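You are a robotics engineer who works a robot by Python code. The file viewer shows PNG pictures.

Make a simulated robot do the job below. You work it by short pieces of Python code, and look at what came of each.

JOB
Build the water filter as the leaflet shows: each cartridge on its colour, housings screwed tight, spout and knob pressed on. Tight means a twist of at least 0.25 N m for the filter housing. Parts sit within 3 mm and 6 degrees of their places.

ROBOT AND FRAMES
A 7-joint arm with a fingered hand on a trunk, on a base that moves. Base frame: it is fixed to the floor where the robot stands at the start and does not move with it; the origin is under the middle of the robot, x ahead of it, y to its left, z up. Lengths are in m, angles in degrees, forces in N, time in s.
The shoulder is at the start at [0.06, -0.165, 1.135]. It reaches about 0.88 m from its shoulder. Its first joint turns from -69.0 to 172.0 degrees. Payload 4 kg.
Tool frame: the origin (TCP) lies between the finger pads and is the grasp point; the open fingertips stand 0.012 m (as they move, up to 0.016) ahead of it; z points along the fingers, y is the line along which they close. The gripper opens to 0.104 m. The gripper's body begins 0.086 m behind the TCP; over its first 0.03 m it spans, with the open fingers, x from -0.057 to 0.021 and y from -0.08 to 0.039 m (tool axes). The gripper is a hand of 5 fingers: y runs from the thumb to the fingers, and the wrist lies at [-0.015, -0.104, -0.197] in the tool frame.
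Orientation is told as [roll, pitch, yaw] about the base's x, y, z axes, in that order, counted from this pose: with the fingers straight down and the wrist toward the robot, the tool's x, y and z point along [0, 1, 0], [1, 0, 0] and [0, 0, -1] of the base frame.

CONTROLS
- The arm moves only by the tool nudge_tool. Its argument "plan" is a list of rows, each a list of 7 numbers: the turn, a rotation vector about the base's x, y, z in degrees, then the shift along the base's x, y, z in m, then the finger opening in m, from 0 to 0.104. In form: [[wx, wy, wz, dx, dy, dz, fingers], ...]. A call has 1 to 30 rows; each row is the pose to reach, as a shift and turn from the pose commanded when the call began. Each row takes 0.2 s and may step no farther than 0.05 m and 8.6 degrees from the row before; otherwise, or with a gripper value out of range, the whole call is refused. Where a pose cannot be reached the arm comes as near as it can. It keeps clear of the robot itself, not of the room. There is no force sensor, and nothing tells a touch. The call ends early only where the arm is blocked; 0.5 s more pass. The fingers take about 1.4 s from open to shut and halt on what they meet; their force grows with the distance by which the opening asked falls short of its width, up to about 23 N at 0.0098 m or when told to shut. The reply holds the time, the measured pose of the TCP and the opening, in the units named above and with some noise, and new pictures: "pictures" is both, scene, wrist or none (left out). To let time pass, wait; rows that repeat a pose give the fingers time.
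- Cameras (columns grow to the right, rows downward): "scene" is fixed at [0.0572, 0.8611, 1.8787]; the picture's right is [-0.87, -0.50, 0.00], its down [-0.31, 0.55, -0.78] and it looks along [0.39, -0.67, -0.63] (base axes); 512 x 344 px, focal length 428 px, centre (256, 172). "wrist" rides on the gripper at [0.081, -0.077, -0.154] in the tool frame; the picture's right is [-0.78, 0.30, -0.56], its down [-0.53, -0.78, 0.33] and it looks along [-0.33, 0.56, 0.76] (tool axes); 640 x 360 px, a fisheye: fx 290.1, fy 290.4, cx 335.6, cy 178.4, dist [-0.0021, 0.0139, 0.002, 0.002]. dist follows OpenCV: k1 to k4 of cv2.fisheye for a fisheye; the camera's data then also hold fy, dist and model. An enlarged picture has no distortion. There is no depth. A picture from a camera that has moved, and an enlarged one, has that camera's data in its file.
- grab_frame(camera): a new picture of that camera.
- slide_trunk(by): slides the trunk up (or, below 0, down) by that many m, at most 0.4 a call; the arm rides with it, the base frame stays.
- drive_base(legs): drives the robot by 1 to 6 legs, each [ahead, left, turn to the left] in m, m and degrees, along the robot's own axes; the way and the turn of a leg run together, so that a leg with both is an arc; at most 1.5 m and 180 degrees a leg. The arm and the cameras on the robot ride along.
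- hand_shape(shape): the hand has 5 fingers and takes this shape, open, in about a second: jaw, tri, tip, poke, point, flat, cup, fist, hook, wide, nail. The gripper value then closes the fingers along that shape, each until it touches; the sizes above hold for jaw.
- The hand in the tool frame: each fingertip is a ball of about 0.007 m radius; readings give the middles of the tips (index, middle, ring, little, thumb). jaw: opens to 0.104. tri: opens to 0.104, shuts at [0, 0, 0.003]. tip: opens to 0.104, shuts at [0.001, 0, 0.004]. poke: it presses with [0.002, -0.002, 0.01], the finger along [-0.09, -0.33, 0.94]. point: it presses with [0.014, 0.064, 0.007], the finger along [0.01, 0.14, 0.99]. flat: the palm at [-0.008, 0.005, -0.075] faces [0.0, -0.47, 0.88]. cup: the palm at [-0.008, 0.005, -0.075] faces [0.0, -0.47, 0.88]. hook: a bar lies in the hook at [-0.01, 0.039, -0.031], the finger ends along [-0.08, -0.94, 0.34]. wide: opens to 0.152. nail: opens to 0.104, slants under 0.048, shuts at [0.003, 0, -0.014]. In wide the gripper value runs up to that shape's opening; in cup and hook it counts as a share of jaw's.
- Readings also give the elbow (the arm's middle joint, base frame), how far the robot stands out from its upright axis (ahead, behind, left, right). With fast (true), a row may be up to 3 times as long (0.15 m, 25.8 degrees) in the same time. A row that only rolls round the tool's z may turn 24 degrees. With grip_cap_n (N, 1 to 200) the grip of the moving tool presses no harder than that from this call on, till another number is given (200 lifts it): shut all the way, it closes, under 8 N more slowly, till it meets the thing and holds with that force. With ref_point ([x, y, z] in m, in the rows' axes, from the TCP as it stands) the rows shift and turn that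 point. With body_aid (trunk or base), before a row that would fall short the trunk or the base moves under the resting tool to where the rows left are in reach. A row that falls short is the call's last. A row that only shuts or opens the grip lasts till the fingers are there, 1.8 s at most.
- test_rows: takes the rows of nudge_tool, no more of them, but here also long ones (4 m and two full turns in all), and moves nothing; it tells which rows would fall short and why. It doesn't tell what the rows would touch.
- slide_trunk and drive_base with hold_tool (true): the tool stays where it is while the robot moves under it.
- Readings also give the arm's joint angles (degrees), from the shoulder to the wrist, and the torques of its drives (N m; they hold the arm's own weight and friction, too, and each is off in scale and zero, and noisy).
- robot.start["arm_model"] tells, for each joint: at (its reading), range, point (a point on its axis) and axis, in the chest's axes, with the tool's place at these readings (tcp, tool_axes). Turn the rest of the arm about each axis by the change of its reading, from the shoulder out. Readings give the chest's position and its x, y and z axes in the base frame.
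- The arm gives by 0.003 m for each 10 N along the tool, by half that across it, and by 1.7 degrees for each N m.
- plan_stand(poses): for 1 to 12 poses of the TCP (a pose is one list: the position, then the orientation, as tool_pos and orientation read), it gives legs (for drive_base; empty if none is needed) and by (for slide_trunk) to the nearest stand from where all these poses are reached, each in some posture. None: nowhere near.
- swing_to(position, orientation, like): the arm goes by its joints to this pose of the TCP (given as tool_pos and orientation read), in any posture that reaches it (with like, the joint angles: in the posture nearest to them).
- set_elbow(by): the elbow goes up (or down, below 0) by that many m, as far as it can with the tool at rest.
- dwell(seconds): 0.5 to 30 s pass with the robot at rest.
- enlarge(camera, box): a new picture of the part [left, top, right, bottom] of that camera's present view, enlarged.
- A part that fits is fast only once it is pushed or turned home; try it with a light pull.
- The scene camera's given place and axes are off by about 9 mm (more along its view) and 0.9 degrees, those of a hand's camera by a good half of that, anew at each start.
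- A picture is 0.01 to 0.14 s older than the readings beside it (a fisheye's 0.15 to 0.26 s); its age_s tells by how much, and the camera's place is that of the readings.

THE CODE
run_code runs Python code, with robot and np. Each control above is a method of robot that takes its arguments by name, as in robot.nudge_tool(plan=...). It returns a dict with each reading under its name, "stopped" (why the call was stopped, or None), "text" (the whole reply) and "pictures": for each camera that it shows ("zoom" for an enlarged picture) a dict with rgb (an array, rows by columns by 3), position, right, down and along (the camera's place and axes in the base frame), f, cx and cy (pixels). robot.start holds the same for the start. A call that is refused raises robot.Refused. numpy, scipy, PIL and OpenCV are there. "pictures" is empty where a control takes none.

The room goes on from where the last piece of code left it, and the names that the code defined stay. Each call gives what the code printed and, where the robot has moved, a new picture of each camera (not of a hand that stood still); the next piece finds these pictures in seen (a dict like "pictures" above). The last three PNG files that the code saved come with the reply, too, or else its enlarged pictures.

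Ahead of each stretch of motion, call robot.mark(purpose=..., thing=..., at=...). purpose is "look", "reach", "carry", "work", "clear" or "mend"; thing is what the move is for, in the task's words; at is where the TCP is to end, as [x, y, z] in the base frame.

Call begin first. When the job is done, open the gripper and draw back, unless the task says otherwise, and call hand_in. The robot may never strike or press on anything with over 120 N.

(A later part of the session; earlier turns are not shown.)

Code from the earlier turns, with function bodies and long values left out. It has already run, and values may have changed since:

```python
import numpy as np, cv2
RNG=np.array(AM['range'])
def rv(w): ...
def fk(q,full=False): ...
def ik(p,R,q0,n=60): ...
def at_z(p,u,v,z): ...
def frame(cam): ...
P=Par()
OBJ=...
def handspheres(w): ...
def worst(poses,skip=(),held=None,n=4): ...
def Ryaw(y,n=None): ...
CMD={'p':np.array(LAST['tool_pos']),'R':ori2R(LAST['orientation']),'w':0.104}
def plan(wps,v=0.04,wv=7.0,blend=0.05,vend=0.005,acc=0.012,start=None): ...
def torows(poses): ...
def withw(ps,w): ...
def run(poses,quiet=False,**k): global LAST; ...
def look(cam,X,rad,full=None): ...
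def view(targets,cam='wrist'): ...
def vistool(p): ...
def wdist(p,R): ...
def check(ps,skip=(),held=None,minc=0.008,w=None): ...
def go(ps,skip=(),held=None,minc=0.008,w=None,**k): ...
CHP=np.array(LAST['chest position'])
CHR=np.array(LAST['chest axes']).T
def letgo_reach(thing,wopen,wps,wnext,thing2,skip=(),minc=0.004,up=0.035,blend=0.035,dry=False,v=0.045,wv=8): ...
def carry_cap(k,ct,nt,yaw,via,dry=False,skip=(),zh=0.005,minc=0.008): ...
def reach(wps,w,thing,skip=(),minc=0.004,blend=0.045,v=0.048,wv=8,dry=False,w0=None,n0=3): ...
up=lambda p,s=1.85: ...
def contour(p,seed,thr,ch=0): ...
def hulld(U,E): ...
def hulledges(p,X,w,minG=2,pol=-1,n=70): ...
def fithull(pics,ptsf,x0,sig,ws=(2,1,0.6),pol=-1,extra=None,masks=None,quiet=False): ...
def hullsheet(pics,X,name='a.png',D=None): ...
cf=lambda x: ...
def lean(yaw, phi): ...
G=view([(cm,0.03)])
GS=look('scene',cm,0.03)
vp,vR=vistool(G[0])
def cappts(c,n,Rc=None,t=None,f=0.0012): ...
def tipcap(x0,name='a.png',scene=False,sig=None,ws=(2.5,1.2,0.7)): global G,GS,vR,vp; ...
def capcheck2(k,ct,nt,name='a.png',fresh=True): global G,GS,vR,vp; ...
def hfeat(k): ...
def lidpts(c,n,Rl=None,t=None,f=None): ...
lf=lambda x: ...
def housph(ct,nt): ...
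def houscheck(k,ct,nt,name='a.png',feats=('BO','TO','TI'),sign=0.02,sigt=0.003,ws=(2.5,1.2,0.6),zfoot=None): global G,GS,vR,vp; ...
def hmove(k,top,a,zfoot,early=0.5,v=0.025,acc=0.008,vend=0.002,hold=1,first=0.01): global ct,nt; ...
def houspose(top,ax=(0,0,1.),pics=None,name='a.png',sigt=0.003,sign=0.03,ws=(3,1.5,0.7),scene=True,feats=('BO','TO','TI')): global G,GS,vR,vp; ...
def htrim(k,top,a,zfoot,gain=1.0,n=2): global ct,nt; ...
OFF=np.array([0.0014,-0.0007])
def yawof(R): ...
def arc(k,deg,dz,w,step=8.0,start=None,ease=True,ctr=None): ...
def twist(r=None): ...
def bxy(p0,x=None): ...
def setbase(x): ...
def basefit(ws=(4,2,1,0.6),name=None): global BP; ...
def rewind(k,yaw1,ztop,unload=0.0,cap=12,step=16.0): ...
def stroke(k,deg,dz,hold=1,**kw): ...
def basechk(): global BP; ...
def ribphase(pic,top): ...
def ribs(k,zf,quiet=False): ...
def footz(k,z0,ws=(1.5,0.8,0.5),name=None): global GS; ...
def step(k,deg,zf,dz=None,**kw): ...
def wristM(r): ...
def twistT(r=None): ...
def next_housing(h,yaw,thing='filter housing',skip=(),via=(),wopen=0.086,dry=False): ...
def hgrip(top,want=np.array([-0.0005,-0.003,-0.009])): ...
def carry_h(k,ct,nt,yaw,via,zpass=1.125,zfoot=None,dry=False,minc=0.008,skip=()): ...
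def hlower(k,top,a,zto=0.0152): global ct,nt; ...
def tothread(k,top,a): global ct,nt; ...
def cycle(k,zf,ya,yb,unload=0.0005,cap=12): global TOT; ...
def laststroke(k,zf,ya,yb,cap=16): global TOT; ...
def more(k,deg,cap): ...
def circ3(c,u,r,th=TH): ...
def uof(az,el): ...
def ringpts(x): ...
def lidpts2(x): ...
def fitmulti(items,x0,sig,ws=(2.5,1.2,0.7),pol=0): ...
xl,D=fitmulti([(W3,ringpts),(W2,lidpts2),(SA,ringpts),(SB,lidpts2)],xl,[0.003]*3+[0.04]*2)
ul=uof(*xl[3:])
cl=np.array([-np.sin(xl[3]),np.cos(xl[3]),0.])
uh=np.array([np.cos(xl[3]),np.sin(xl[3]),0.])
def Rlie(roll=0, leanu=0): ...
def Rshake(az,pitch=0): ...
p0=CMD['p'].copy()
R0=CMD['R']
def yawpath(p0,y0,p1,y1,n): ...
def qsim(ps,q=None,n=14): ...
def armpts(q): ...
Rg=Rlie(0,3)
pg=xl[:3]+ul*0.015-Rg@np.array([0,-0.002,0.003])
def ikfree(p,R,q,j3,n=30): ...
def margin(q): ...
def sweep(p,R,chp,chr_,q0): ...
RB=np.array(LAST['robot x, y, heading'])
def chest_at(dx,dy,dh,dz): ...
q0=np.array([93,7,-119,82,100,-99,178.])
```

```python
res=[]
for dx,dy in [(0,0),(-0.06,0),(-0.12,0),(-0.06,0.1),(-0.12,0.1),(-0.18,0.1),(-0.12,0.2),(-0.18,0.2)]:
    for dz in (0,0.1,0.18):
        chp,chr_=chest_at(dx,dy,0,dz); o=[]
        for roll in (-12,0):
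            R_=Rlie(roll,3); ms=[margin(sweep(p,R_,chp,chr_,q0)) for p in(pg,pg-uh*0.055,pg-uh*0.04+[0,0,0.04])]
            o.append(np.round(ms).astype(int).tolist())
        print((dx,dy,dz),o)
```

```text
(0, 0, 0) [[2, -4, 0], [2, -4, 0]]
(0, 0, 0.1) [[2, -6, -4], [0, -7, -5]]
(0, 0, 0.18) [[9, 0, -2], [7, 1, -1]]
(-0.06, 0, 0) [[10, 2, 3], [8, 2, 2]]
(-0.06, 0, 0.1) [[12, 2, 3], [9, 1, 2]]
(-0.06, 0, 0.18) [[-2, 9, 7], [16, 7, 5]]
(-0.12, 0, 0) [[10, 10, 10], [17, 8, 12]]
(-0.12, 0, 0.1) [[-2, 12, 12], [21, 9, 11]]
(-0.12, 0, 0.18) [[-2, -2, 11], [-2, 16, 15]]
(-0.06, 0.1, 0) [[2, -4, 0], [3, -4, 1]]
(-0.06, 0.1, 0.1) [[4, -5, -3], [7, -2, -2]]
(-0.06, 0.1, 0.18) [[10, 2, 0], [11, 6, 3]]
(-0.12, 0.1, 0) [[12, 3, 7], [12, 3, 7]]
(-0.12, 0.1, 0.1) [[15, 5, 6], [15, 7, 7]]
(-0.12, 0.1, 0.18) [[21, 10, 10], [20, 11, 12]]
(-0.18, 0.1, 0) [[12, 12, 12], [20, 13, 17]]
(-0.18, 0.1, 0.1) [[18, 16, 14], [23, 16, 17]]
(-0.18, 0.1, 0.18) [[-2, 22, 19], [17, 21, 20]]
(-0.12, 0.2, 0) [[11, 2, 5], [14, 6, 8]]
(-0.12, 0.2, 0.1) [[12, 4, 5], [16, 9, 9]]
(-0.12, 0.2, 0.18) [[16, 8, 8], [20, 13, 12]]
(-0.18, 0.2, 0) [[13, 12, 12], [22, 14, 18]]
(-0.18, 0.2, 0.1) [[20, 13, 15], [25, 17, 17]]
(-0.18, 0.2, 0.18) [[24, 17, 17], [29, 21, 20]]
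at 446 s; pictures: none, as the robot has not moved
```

```python
CH0=(CHP.copy(),CHR.copy())
for st in [(-0.12,0,0,0.0),(-0.125,0.0,0,0.07),(-0.135,0.03,0,0.07)]:
    CHP,CHR=chest_at(*st); print(st)
    start=(p0+[st[0],st[1],0.03+st[3]],Ryaw(144))
    ps=yawpath(start[0],144,np.array([0.63,0.27,1.0]),-20,22)+withw(plan([(pg-uh*0.01+[0,0,0.06],Rg),(pg,Rg)],start=(np.array([0.63,0.27,1.0]),Ryaw(-20)),wv=6),0.08)
    Q=qsim(ps); q=Q[-1]; print('  reach',Q.min(0).round(),Q.max(0).round(),q.round())
    Q2=qsim([(pg-uh*t,Rg,0) for t in(0.02,0.04,0.055)],q); print('  pulled',Q2[-1].round())
    for az in (50,65,80):
        Rf=Rshake(az); ph=np.r_[P['Sb'],1.05]
        ps3=withw(plan([(pg-uh*0.035,Rg),(pg-uh*0.04+[0,0,0.03],Rg),(pg-uh*0.04+[0,0,0.12],Ryaw(-60)),(ph-[0.05,0,0],Rf),(ph,Rf),(ph-[0,0,0.125],Rf)],start=(pg,Rg),wv=5),0.056); Q3=qsim(ps3,q)
        print('     az',az,Q3.min(0).round(),Q3.max(0).round(),Q3[-1].round(),'step',abs(np.diff(Q3[:,:7],axis=0)).max().round(),'elbow',armpts(Q3[-1])[3].round(2))
    qn=np.array([70,30,-80,80,50,-80,70.])
    for nm_,p_,ys in(('blue',np.r_[P['Sb'],0.98],(125,-62)),('orange',np.r_[P['So'],0.98],(125,-62)),('orange high',np.r_[P['So'],1.11],(125,)),('h3',np.r_[P['h3'][:2],0.94],(-25,)),('knob',np.array([0.831,-0.142,0.828]),(20,))):
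        for y in ys:
            q=qsim([(p_,Ryaw(t),0) for t in np.linspace(30,y,10)]+[(p_,Ryaw(y),0)]*2,qn,30)[-1]; print('  ',nm_,y,q.round())
    CHP,CHR=CH0[0].copy(),CH0[1].copy()
```

```text
(-0.12, 0, 0, 0.0)
  reach [  87.    7. -113.   55.   52. -107.  -77.    0.] [ 99.  53. -94. 116. 133. -48. 156.   0.] [  87.    7. -113.   55.   88. -104.  155.    0.]
  pulled [  88.   10. -113.   70.   91. -104.  167.    0.]
     az 50 [   3.    8. -115.   59.  -64. -107.  157.    0.] [106.  43. -18. 126.  91. -33. 170.   8.] [  3.  12. -18.  99. -64. -33. 165.   0.] step 9.0 elbow [ 0.28 -0.07  0.88]
     az 65 [   2.    8. -115.   59.  -40. -106.  139.    0.] [106.  53. -10. 129.  91. -12. 170.   0.] [  2.  15. -10.  99. -35. -12. 139.   0.] step 9.0 elbow [ 0.28 -0.08  0.89]
     az 80 [   8.    8. -114.   59.  -18. -106.  127.    0.] [106.  60. -19. 128.  91.  -1. 164.   0.] [  8.  31. -19.  94.  -6.  -1. 127.   0.] step 10.0 elbow [ 0.34 -0.15  0.92]
   blue 125 [ 75.  32. -65.  56. 107. -89. -78.   0.]
   blue -62 [  98.   19. -111.   72.   78. -102.  137.    0.]
   orange 125 [ 77.  19. -64.  47. 102. -87. -75.   0.]
   orange -62 [  95.    3. -108.   52.   78. -105.  134.    0.]
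   orange high 125 [ 90.  18. -67.  44. 109. -95. -70.   0.]
   h3 -25 [ 168.  -21.  -48.    4.   85. -113. -170. 1310.]
   knob 20 [ 39.  68. -50.  65.  82. -38.  -5.   0.]
(-0.125, 0.0, 0, 0.07)
  reach [  74.    4. -104.   44.   44. -109.  -77.    0.] [ 99.  53. -92. 114. 133. -45. 153.   0.] [  74.    4. -102.   44.   73. -103.  150.    0.]
  pulled [  74.    9. -102.   62.   75. -106.  163.    0.]
     az 50 [   1.   -0. -107.   48.  -90. -108.  153.    0.] [ 91.  40.  -6. 120.  76. -17. 170.  92.] [  2.   6. -13.  86. -90. -25. 170.  92.] step 12.0 elbow [ 0.26 -0.04  0.95]
     az 65 [   2.    4. -107.   48.  -48. -108.  134.    0.] [ 91.  48.  -1. 122.  76.   4. 166.   0.] [  2.   4.  -1.  85. -40.   4. 134.   0.] step 11.0 elbow [ 0.25 -0.03  0.95]
     az 80 [   8.    5. -106.   48.  -22. -108.  123.    0.] [ 91.  55. -18. 122.  76.  11. 162.   0.] [  8.  24. -18.  80.  -8.  11. 123.   0.] step 10.0 elbow [ 0.32 -0.12  0.98]
   blue 125 [ 69.  29. -63.  50. 102. -86. -84.   0.]
   blue -62 [  86.   19. -103.   67.   67. -102.  136.    0.]
   orange 125 [ 71.  16. -62.  40.  98. -84. -82.   0.]
   orange -62 [  83.    2.  -99.   47.   64. -104.  132.    0.]
   orange high 125 [ 83.  18. -65.  45. 105. -91. -73.   0.]
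   h3 -25 [  48.   89.  145.    4.  162. -113.  -26. 1062.]
   knob 20 [ 33.  58. -41.  52.  80. -35. -16.   0.]
(-0.135, 0.03, 0, 0.07)
  reach [  75.    9. -104.   50.   43. -109.  -77.    0.] [ 99.  55. -91. 115. 133. -46. 153.   0.] [  75.    9. -102.   50.   72. -103.  151.    0.]
  pulled [  75.   14. -102.   67.   74. -106.  163.    0.]
     az 50 [   0.   -2. -107.   54.  -90. -108.  153.    0.] [ 90.  46.   1. 122.  75. -11. 170. 100.] [  1.   8. -10.  87. -90. -21. 170. 100.] step 15.0 elbow [ 0.24 -0.02  0.95]
     az 65 [   1.    9. -107.   54.  -42. -108.  131.    0.] [ 90.  54.  -1. 124.  75.   5. 168.   0.] [  1.   9.  -1.  85. -33.   5. 131.   0.] step 11.0 elbow [ 0.25 -0.03  0.95]
     az 80 [   7.   11. -106.   54.  -21. -108.  124.    0.] [ 90.  60. -18. 123.  75.  13. 162.   0.] [  8.  28. -18.  79.  -5.  13. 124.   0.] step 10.0 elbow [ 0.32 -0.11  0.99]
   blue 125 [ 69.  32. -62.  50. 103. -88. -87.   0.]
   blue -62 [  86.   24. -102.   71.   65. -102.  135.    0.]
   orange 125 [ 71.  19. -62.  42.  99. -85. -84.   0.]
   orange -62 [  84.    7. -100.   53.   65. -103.  133.    0.]
   orange high 125 [ 83.  22. -66.  47. 107. -92. -75.   0.]
   h3 -25 [ 66.  50. -41.  10.  53. -43.   9.   4.]
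   knob 20 [ 33.  54. -31.  44.  81. -40. -28.   0.]
at 446 s; pictures: none, as the robot has not moved
```

```python
CHP,CHR=CH0[0].copy(),CH0[1].copy()
full=frame('scene')
for nm_,uv in (('mat far-left',(138,222)),('mat front-left',(243,274)),('rail',(229,264)),('table front',(278,249))): print(nm_,at_z(full,*uv,0.8125).round(3))
def armclear(q):
    X=armpts(q); S=np.array([X[3]+(X[5]-X[3])*t for t in np.linspace(0,1,8)]); out={}
    for k,(x,y,r,zt) in OBJ.items():
        dr=np.hypot(S[:,0]-x,S[:,1]-y)-r; dz=S[:,2]-zt; out[k]=round(float((np.where((dr>0)&(dz>0),np.hypot(dr,dz),np.maximum(dr,dz))-0.05).min()),3)
    return min(out.items(),key=lambda kv:kv[1])
def lowest_hand(p,R,w): S=handspheres(w); return float((S[:,:3]@R.T+p)[:,2].__sub__(S[:,3]).min())
yl=np.degrees(xl[3])+90; BALL=np.array([0,-0.002,0.0035])
for ph_ in (-22,-28,-34):
    for s0 in (0.014,0.019,0.024):
        R=lean(yl,ph_); p=xl[:3]+ul*s0-[0,0,0.001]-R@BALL
        print(ph_,s0,worst([(p,R,0.076),(p,R,0.056)],n=3))
R1=lean(yl,-28); p1=xl[:3]+ul*0.018-[0,0,0.001]-R1@BALL
ps=withw(plan([(p0+[-0.01,0,0.02],R0),(p1-R1[:,2]*0.09,R1),(p1,R1)],wv=6),0.076); Q=qsim(ps); print(Q.min(0).round(),Q.max(0).round(),Q[-1].round(),min(wdist(a_,b_) for a_,b_,_ in ps))
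q=Q[-1]
seq=[('back',p1-uh*0.02,R1),('up',p1-uh*0.02+[0,0,0.135],R1),('over',np.array([0.70,0.10,1.0]),lean(92,-28)),('lay',np.array([0.685,0.05,0.843]),lean(88,-28)),('G2',np.array([0.785,0.046,0.843]),lean(88,25)),('upright',np.array([0.79,0.046,0.935]),lean(88,-65)),('top',np.array([0.79,0.046,0.94]),Ryaw(70))]
prev=(p1,R1)
for nm_,p,R in seq:
    ps=withw(plan([(p,R)],start=prev,wv=5),0.06); Q=qsim(ps,q); q=Q[-1]; prev=(p,R)
    print(nm_,q.round(),'step',abs(np.diff(Q[:,:7],axis=0)).max().round(),'wd %.3f'%min(wdist(a_,b_) for a_,b_,_ in ps),worst(ps,n=2),armclear(q),'low %.3f'%lowest_hand(p,R,0.06))
```

```text
mat far-left [0.961 0.117 0.812]
mat front-left [0.524 0.133 0.812]
rail [0.583 0.121 0.812]
table front [ 0.476 -0.009  0.812]
-22 0.014 [('caro', (0.0036, 1, 42)), ('colo', (0.0092, 0, 10)), ('pin', (0.0135, 0, 0))]
-22 0.019 [('caro', (-0.0003, 0, 42)), ('colo', (0.0059, 0, 10)), ('colb', (0.0145, 0, 20))]
-22 0.024 [('caro', (-0.0038, 0, 42)), ('colo', (0.0038, 0, 10)), ('colb', (0.0099, 0, 20))]
-28 0.014 [('caro', (0.0095, 1, 42)), ('colo', (0.0101, 0, 10)), ('pin', (0.0131, 0, 0))]
-28 0.019 [('caro', (0.0052, 0, 42)), ('colo', (0.0068, 0, 10)), ('colb', (0.0145, 0, 20))]
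-28 0.024 [('caro', (0.0009, 0, 10)), ('colo', (0.0048, 0, 10)), ('colb', (0.01, 0, 20))]
-34 0.014 [('colo', (0.011, 0, 10)), ('caro', (0.0114, 0, 10)), ('pin', (0.0127, 0, 0))]
-34 0.019 [('caro', (0.0064, 0, 10)), ('colo', (0.0078, 0, 10)), ('colb', (0.0146, 0, 20))]
-34 0.024 [('caro', (0.0014, 0, 10)), ('colo', (0.0056, 0, 10)), ('colb', (0.01, 0, 20))]
[  67.   41. -103.   86.   31.  -74.  -84.    0.] [ 97.  52. -94. 130. 134. -44.  15.   0.] [ 67.  47. -94. 121.  31. -47.  11.   0.] 0.3185886755209707
back [ 63.  47. -91. 125.  28. -51.  12.   0.] step 1.0 wd 0.344 [('pin', (0.0113, 2, 0)), ('caro', (0.0132, 0, 42))] ('spout3', 0.117) low 0.862
up [ 76.  49. -80. 132.  51. -63.   7.   0.] step 5.0 wd 0.306 [('pin', (0.0199, 0, 0)), ('sock', (0.0227, 0, 20))] ('spout2', 0.17) low 0.997
over [ 69.  86. -76. 135.  69. -43. -20.   0.] step 7.0 wd 0.282 [('carb', (0.0419, 3, 10)), ('caro', (0.0543, 0, 10))] ('spout3', 0.21) low 0.985
lay [ 45.  86. -85. 128.  24. -22.   6.   0.] step 9.0 wd 0.288 [('carb', (0.084, 0, 10)), ('sock', (0.1061, 6, 14))] ('spout3', 0.112) low 0.828
G2 [ 54.  57. -66.  65. 121. -77. -60.   0.] step 18.0 wd 0.333 [('ledge', (0.0222, 14, 62)), ('sock', (0.1072, 0, 14))] ('spout', 0.08) low 0.828
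upright [ 16.  85. -51. 127. -30. -31.  31.   0.] step 16.0 wd 0.334 [('ledge', (0.0263, 0, 62)), ('carb', (0.1206, 21, 14))] ('spout3', 0.111) low 0.901
top [ 43.  76. -48. 104.  94. -54. -26.   0.] step 12.0 wd 0.332 [('ledge', (0.1142, 17, 45)), ('carb', (0.1208, 0, 14))] ('spout2', 0.147) low 0.929
at 446 s; pictures: none, as the robot has not moved
```

```python
R1=lean(yl,-30); p1t=xl[:3]+ul*0.017-[0,0,0.001]-R1@BALL; p1=p1t-np.r_[OFF,0.0003]
p0=CMD['p'].copy(); R0=CMD['R']
ps=withw(plan([(p0+[-0.012,0,0.016],R0),(p1-R1[:,2]*0.105+[0,0,0.0],R1),(p1,R1)],blend=0.03,v=0.03,wv=7,acc=0.009,vend=0.003),0.078)
ps=[(p,R,0.0 if i<2 else w) for i,(p,R,w) in enumerate(ps)]
check(ps,minc=0.004); robot.mark(purpose='mend',thing='filter housing',at=list(map(float,p1)))
r=run(ps+[ps[-1]],grip_cap_n=12); print(r['fingertips'])
def lielook(x0,name='a.png',ws=(3,1.5,0.7),sig=None,lid=True):
    global G,GS,GS2,vp,vR
    u=uof(*x0[3:]); G=view([(x0[:3]+u*0.008,0.04),(x0[:3]+u*0.128,0.04)]); vp,vR=vistool(G[0])
    GS=look('scene',x0[:3]+u*0.01,0.03); GS2=look('scene',x0[:3]+u*0.125,0.03)
    it=[(G[0],ringpts),(GS,ringpts),(GS2,lidpts2)]+([(G[1],lidpts2)] if lid and len(G)>1 else [])
    x,D=fitmulti(it,x0,sig or [0.003]*3+[0.04]*2,ws=ws); u=uof(*x[3:])
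    print('az,el',np.degrees(x[3:]).round(2),'foot in tool',(vR.T@(x[:3]-vp)*1000).round(1),'axis',(vR.T@u).round(3),'true-cmd',((vp-CMD['p'])*1000).round(1))
    hullsheet([G[0],GS,GS2],np.vstack([ringpts(x),lidpts2(x)[np.r_[0:48,192:240]]]),name,D=D); return x
x1=lielook(xl,lid=False)
```

```text
16 rows; clear [('colo', (0.0089, 15, 10)), ('caro', (0.0093, 15, 10)), ('pin', (0.0133, 15, 0))] wrist dist 0.293..0.511 every row is in reach
t 449.9 pos [0.6626, 0.283, 0.8769] ori [-29.9, 0.0, 97.2] w 0.0771 stopped None
  q [85.1, 42.6, -116.8, 121.5, 20.5, -42.1, 31.8] tq [10.63, -0.57, 7.15, 2.46, -0.73, 0.31, -0.04]
  err mm [ 1.1  0.  -0.1] deg [-0.01  0.1   0.21] elbow [0.6658, -0.1106, 1.1898]
[[0.0086, 0.0453, 0.0034], [-0.0092, 0.0466, 0.0043], [-0.0251, -0.0068, -0.055], [-0.0365, -0.0084, -0.0624], [0.0004, -0.0472, 0.0024]]
fit [ 0.6475  0.2798  0.8754  0.1218 -0.0314] sd [0.1 0.1 0.1 2.5 2.5] [(62, 0.45), (15, 0.42), (49, 0.16)]
az,el [ 6.98 -1.8 ] foot in tool [15.3 -1.8 -6.2] axis [-0.851 -0.005  0.525] true-cmd [2.1 0.6 0.6]
at 450 s; pictures: scene, wrist, a.png
```

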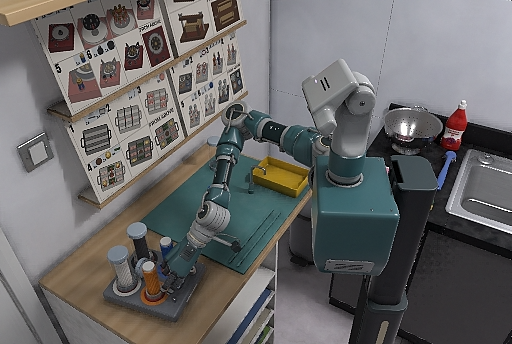

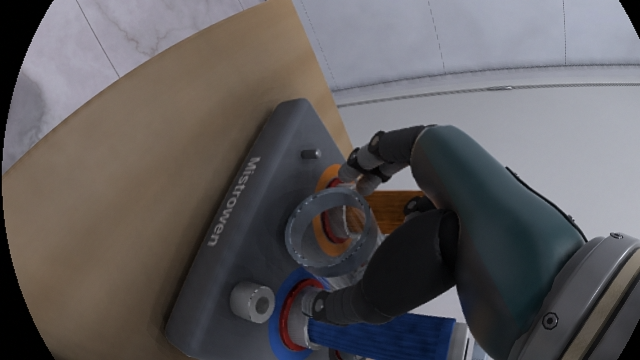

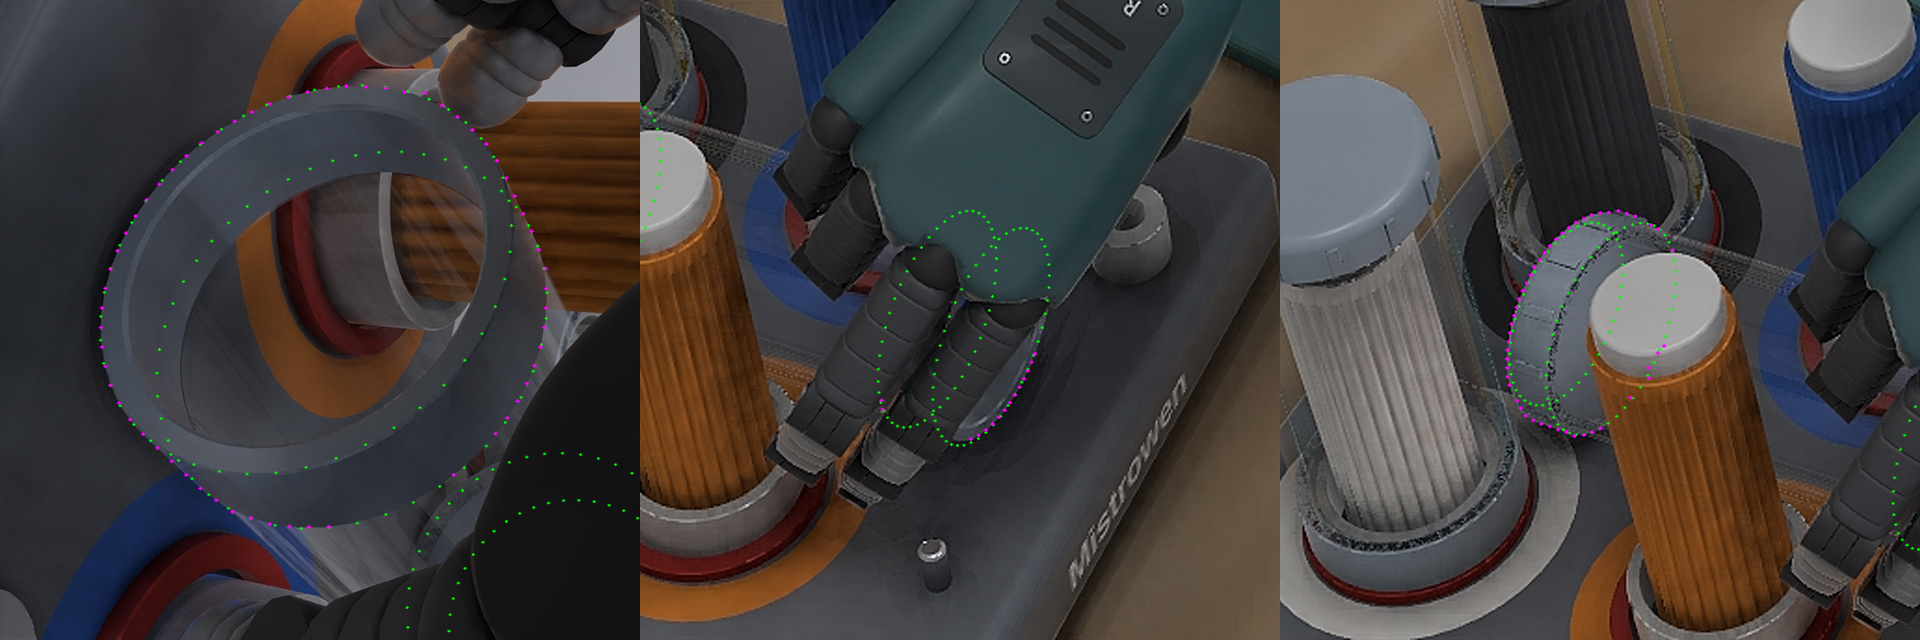

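```python
p0=CMD['p'].copy(); R0=CMD['R']
run([(p0,R0,0.066)],quiet=True,grip_cap_n=12); r=run([(p0,R0,0.0)],grip_cap_n=12); print(r['fingertips'])
ps=withw(plan([(p0-uh*0.037+[0,0,-0.0005],R0)],v=0.008,acc=0.003,vend=0.002),0.0)
r=run(ps+[ps[-1]]); print(r['fingertips'])
x1=lielook(xl-np.r_[uh*0.037,0,0],lid=False)
```

```text
t 451.7 pos [0.6625, 0.2831, 0.877] ori [-29.9, 0.0, 97.3] w 0.0521 stopped None
  q [85.1, 42.7, -116.8, 121.5, 20.5, -42.1, 31.8] tq [10.91, 0.37, 6.71, 2.78, -0.65, 0.31, -0.04]
  err mm [ 1.   0.1 -0. ] deg [-0.01  0.1   0.31] elbow [0.6658, -0.1106, 1.1898]
[[0.0076, 0.0306, 0.0042], [-0.0098, 0.0308, 0.0036], [-0.0244, -0.0064, -0.0563], [-0.0359, -0.0082, -0.0627], [-0.0002, -0.0361, 0.0028]]
t 453.7 pos [0.6238, 0.2782, 0.8761] ori [-30.0, 0.0, 97.3] w 0.0483 stopped None
  q [82.3, 42.1, -116.3, 127.1, 15.9, -48.7, 35.2] tq [9.69, -0.42, 6.3, 3.75, -0.7, 0.23, 0.06]
  err mm [-0.9 -0.3 -0.4] deg [ 0.   -0.    0.31] elbow [0.6642, -0.1078, 1.1765]
[[0.0076, 0.0306, 0.0042], [-0.0098, 0.0308, 0.0036], [-0.0257, -0.0045, -0.0648], [-0.0371, -0.0039, -0.071], [-0.0015, -0.035, 0.0032]]
fit [0.608  0.2731 0.8741 0.1488 0.0163] sd [0.2 0.2 0.2 3.2 3.1] [(45, 1.45), (10, 0.75), (40, 0.65)]
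az,el [8.52 0.94] foot in tool [15.8 -2.8 -7.4] axis [-0.875  0.022  0.484] true-cmd [ 0.1 -0.4 -0.9]
at 454 s; pictures: scene, wrist, a.png
```

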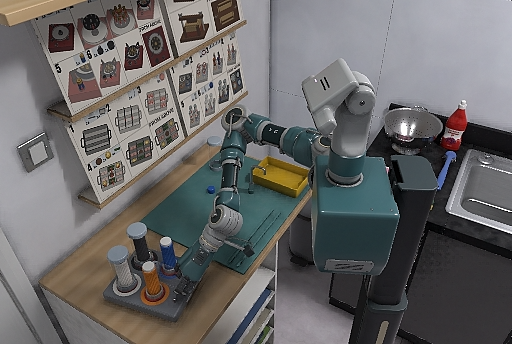

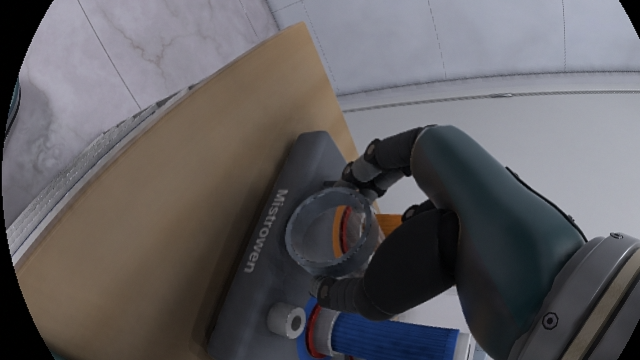

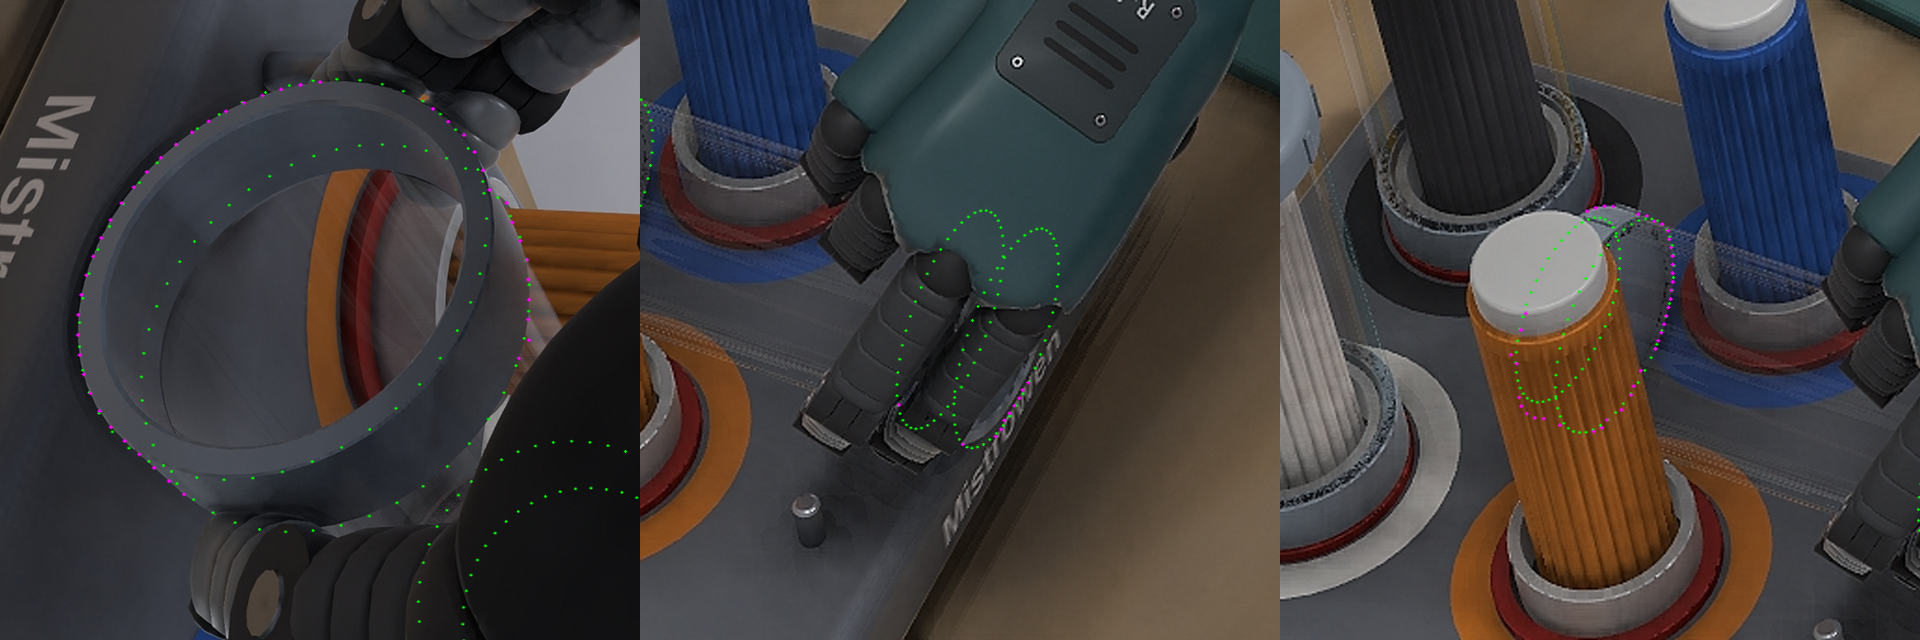

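```python
p0=CMD['p'].copy(); R0=CMD['R']; pn=p1+[0,0,-0.0025]
run([(p0,R0,0.074)],quiet=True,grip_cap_n=12)
ps=withw(plan([(pn,R0)],v=0.012,acc=0.005,vend=0.003),0.074); r=go(ps+[ps[-1]],minc=0.004); print(r['fingertips'])
x1=lielook(np.r_[x1[:3]-[0,0,0.004],x1[3],0.03],lid=False,ws=(4,2,1,0.7))
```

```text
7 rows; clear [('pin', (0.0064, 2, 0)), ('colo', (0.0072, 6, 10)), ('caro', (0.0093, 5, 10))] wrist dist 0.333..0.358 every row is in reach
t 457.0 pos [0.662, 0.2826, 0.8742] ori [-29.9, 0.0, 97.3] w 0.0728 stopped None
  q [84.3, 42.6, -116.4, 121.2, 20.0, -42.2, 31.7] tq [10.62, 0.78, 6.8, 2.95, -0.72, 0.3, 0.0]
  err mm [ 0.5 -0.4 -0.3] deg [-0.01  0.1   0.31] elbow [0.6657, -0.1123, 1.1857]
[[0.0081, 0.0439, 0.0044], [-0.0088, 0.0448, 0.0044], [-0.0248, -0.0066, -0.054], [-0.0358, -0.008, -0.0616], [-0.0001, -0.0448, 0.0028]]
fit [0.6079 0.273  0.8688 0.1432 0.0613] sd [0.1 0.1 0.1 2.4 2.5] [(69, 1.08), (33, 0.93), (37, 0.71)]
az,el [8.21 3.51] foot in tool [ 50.1  -2.8 -22.7] axis [-0.896  0.018  0.444] true-cmd [ 0.4 -0.4 -0.4]
at 457 s; pictures: scene, wrist, a.png
```

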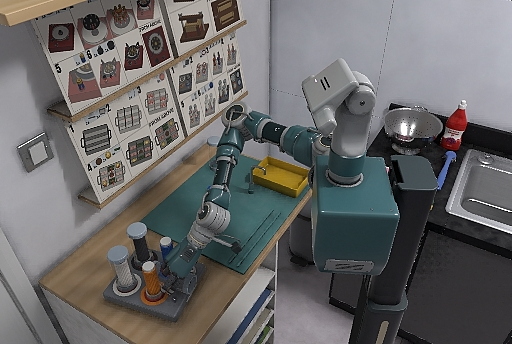

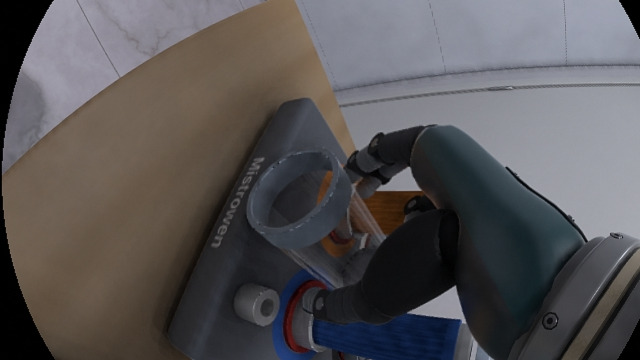

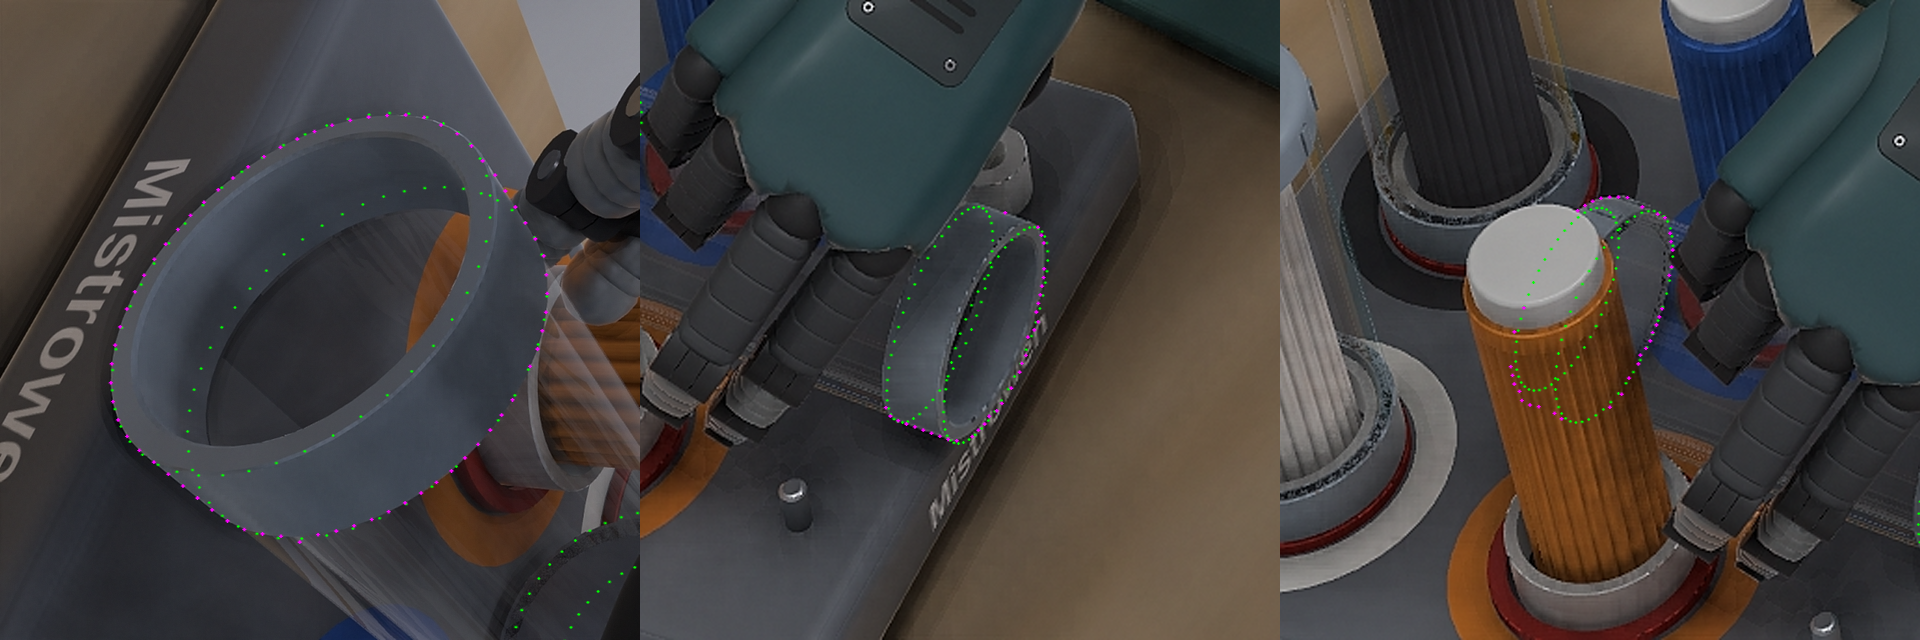

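```python
p0=CMD['p'].copy(); R0=CMD['R']
run([(p0,R0,0.065)],quiet=True,grip_cap_n=12); r=run([(p0,R0,0.0)]*2,grip_cap_n=15); print(r['fingertips'])
ps=withw(plan([(p0+[0,0,0.012],R0)],v=0.004,acc=0.002,vend=0.002),0.0); r=run(ps+[ps[-1]]); print(r['fingertips'])
x1=lielook(x1+np.r_[0,0,0.012,0,0],lid=False,ws=(4,2,1,0.7))
def gaps(x):
    u=uof(*x[3:])
    for k in 'bo':
        d=np.r_[P['S'+k],x[2]]-x[:3]; print(k,'along %.4f across %.4f'%(d@u,np.cross(u,d)[2]))
gaps(x1)
```

```text
t 459.6 pos [0.6618, 0.2822, 0.8741] ori [-29.9, 0.0, 97.2] w 0.0487 stopped None
  q [84.2, 42.7, -116.4, 121.3, 19.9, -42.2, 31.8] tq [10.7, -0.86, 7.13, 2.41, -0.71, 0.28, 0.0]
  err mm [ 0.3 -0.8 -0.4] deg [-0.01  0.1   0.21] elbow [0.6657, -0.1123, 1.1857]
[[0.0092, 0.0299, 0.0035], [-0.0078, 0.0315, 0.0039], [-0.0242, -0.0072, -0.0591], [-0.0365, -0.0081, -0.0652], [-0.0002, -0.0336, 0.0032]]
t 461.0 pos [0.6621, 0.2825, 0.8857] ori [-29.7, -0.1, 97.2] w 0.048 stopped None
  q [86.1, 43.0, -116.2, 122.4, 22.3, -42.6, 30.9] tq [11.47, -0.85, 7.58, 2.85, -0.77, 0.25, -0.04]
  err mm [ 0.6 -0.5 -0.8] deg [0.06 0.31 0.21] elbow [0.6642, -0.114, 1.1943]
[[0.0092, 0.0299, 0.0035], [-0.0075, 0.0298, 0.0034], [-0.0258, -0.0056, -0.065], [-0.0367, -0.0057, -0.0692], [0.0011, -0.0338, 0.0018]]
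fit [ 0.608   0.2735  0.8871  0.14   -0.0357] sd [0.1 0.1 0.1 2.2 2.2] [(70, 1.13), (54, 0.32), (26, 0.49)]
az,el [ 8.02 -2.04] foot in tool [ 48.4  -2.3 -26. ] axis [-0.85   0.013  0.527] true-cmd [ 0.6 -0.2  2.1]
b along 0.1028 across -0.0495
o along 0.0997 across 0.0461
at 461 s; pictures: scene, wrist, a.png
```

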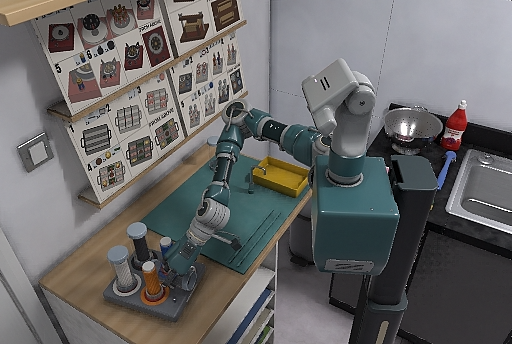

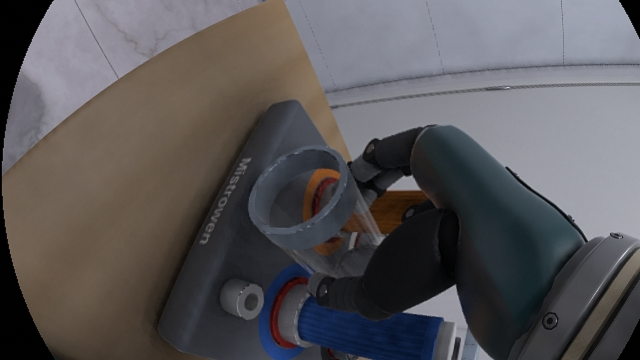

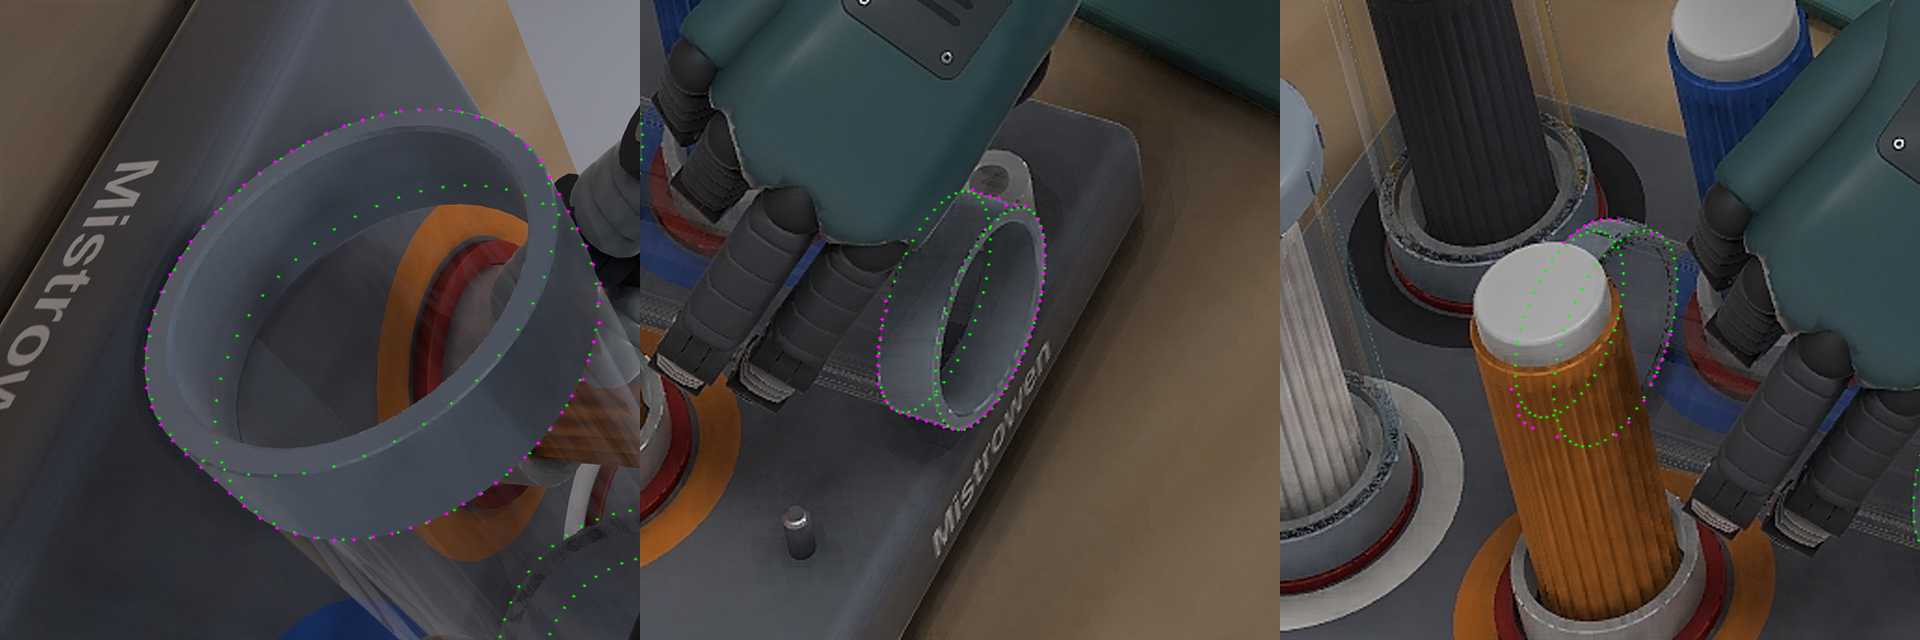

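```python
import inspect
x2=lielook(x1); gaps(x2); print(x2)
a=robot.grab_frame(camera='scene'); b=robot.grab_frame(camera='wrist')
from PIL import Image
Image.fromarray(a['pictures']['scene']['rgb']).resize((1024,688)).save('s.png'); Image.fromarray(b['pictures']['wrist']['rgb']).resize((1280,720)).save('w.png')
print(b['text'])
```

```text
fit [ 0.6079  0.2734  0.8871  0.1346 -0.0345] sd [0.1 0.1 0.1 1.2 1.6] [(70, 1.47), (57, 0.45), (28, 0.57), (17, 1.22)]
az,el [ 7.71 -1.97] foot in tool [ 48.4  -2.3 -26. ] axis [-0.85   0.007  0.526] true-cmd [ 0.6 -0.2  2.1]
b along 0.1032 across -0.0489
o along 0.0996 across 0.0467
[ 0.6079  0.2734  0.8871  0.1346 -0.0345]
taken
at 461 s; pictures: a.png, s.png, w.png
```

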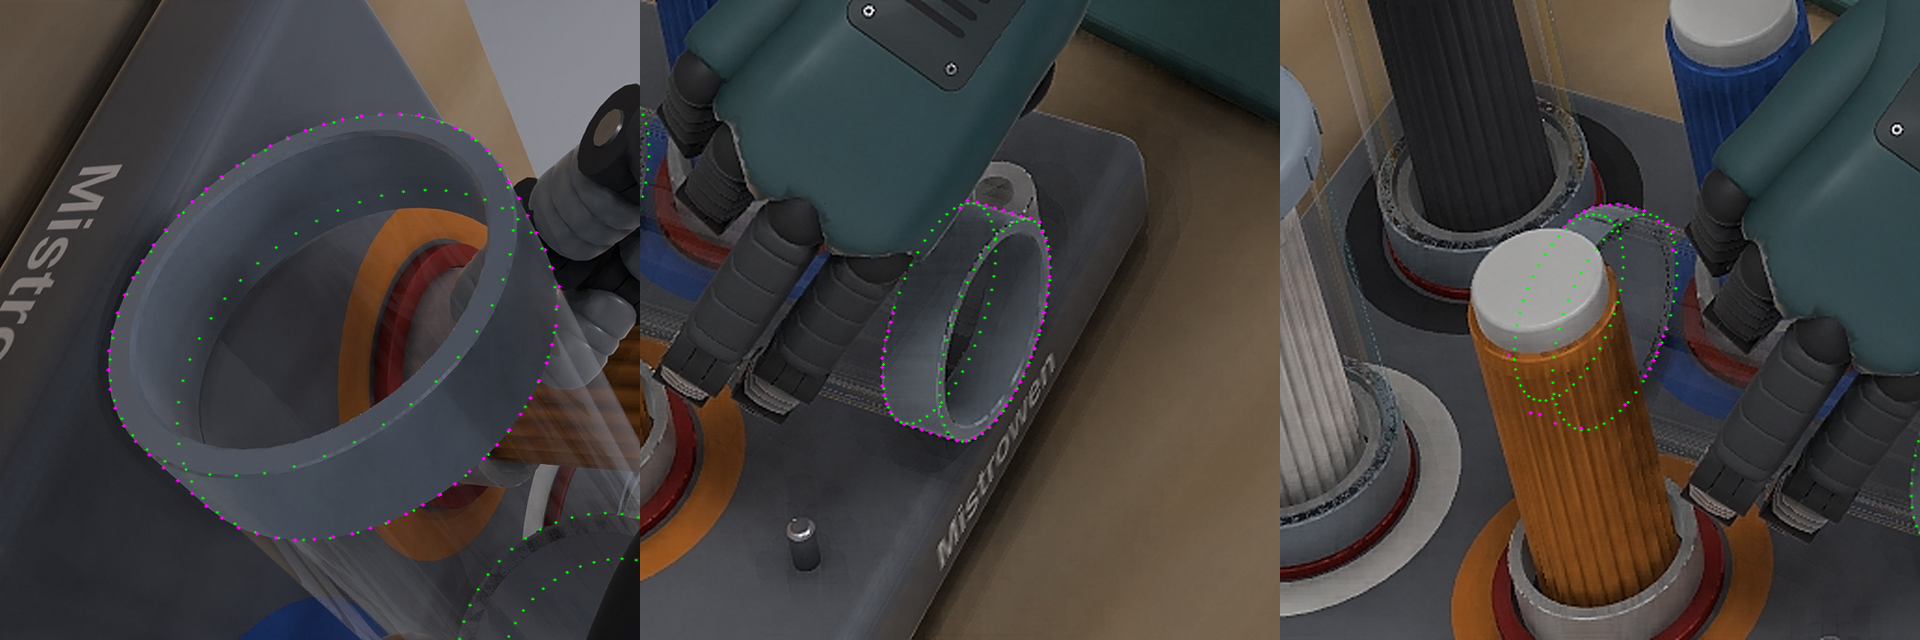

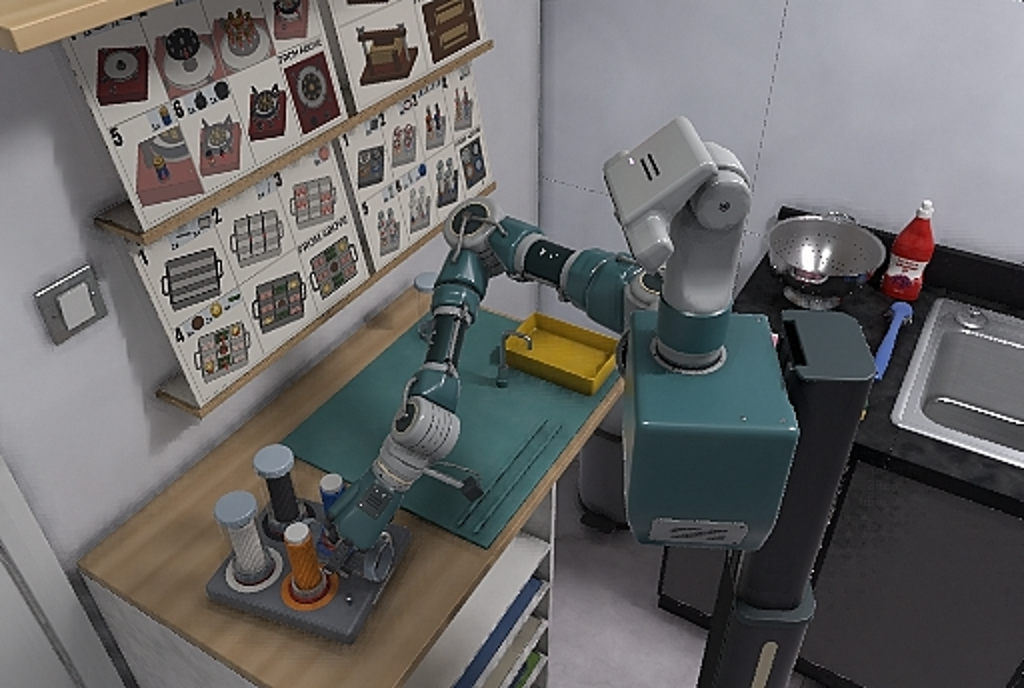

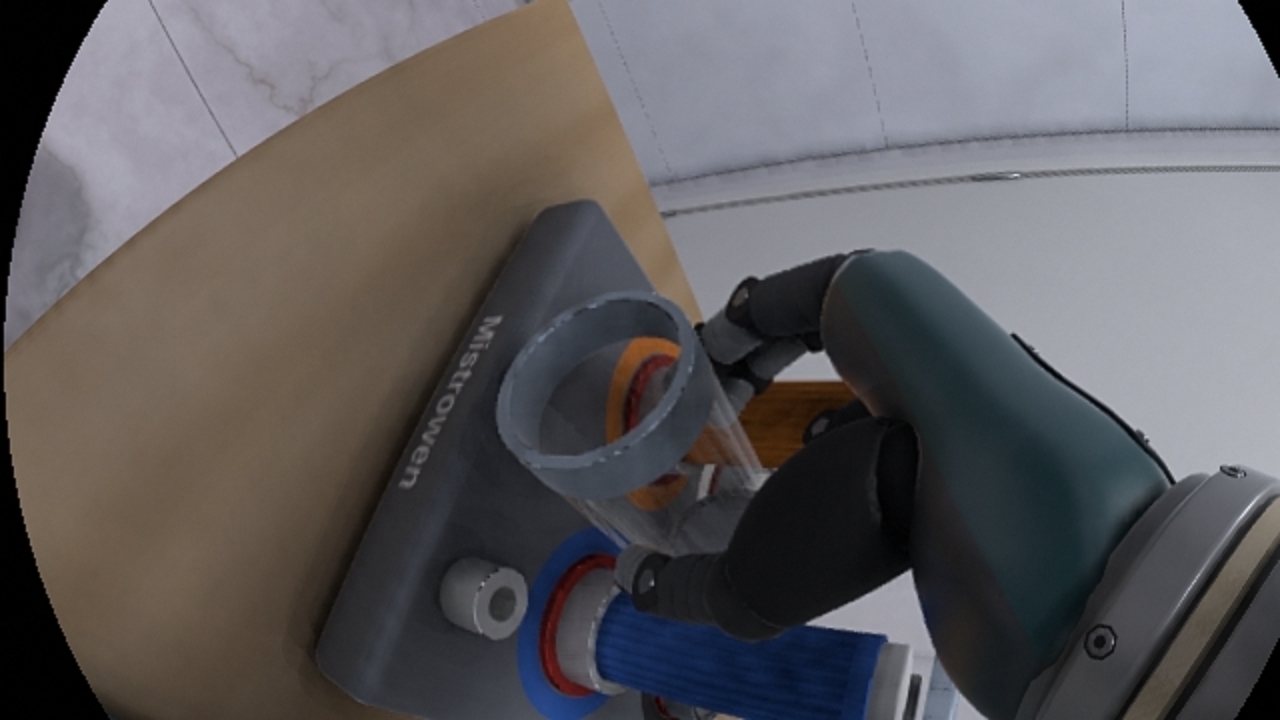

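```python
p0=CMD['p'].copy(); R0=CMD['R']; pa=p0-0.0013*cl+[0,0,0.005]; pb=np.r_[pa[:2],1.004]
ps=[(pa,R0)]+plan([(pb,R0)],start=(pa,R0),v=0.018,acc=0.006,vend=0.005)
ps=withw(ps,0.0); print(len(ps)); check(ps,w=0.056,minc=0.002)
robot.mark(purpose='mend',thing='filter housing',at=list(map(float,pb)))
r=run(ps); print(r['fingertips'])
x2=lielook(x2+np.r_[pb-p0,0,0]); gaps(x2)
```

```text
10
10 rows; clear [('caro', (0.0103, 1, 42)), ('colo', (0.0221, 0, 10)), ('carb', (0.0238, 0, 20))] wrist dist 0.317..0.350 every row is in reach
t 463.3 pos [0.661, 0.2818, 1.0039] ori [-29.7, -0.2, 97.3] w 0.0482 stopped None
  q [106.1, 45.3, -115.3, 129.3, 45.8, -44.3, 23.8] tq [10.8, -1.74, 7.3, -0.23, -0.72, 0.32, -0.05]
  err mm [-0.6  0.1 -0.1] deg [0.16 0.32 0.31] elbow [0.6567, -0.1276, 1.2795]
[[0.0092, 0.0299, 0.0035], [-0.0075, 0.0298, 0.0034], [-0.0258, -0.0056, -0.065], [-0.0367, -0.0057, -0.0692], [0.0011, -0.0338, 0.0018]]
fit [ 0.6085  0.2724  1.0039  0.1385 -0.0451] sd [0.1 0.1 0.1 1.2 1.5] [(55, 2.36), (54, 0.36), (59, 0.16), (12, 2.97)]
az,el [ 7.94 -2.59] foot in tool [ 46.   -2.9 -25.8] axis [-0.845  0.013  0.534] true-cmd [-1.2  0.2  0.3]
b along 0.1025 across -0.0482
o along 0.0992 across 0.0474
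at 463 s; pictures: scene, wrist, a.png
```

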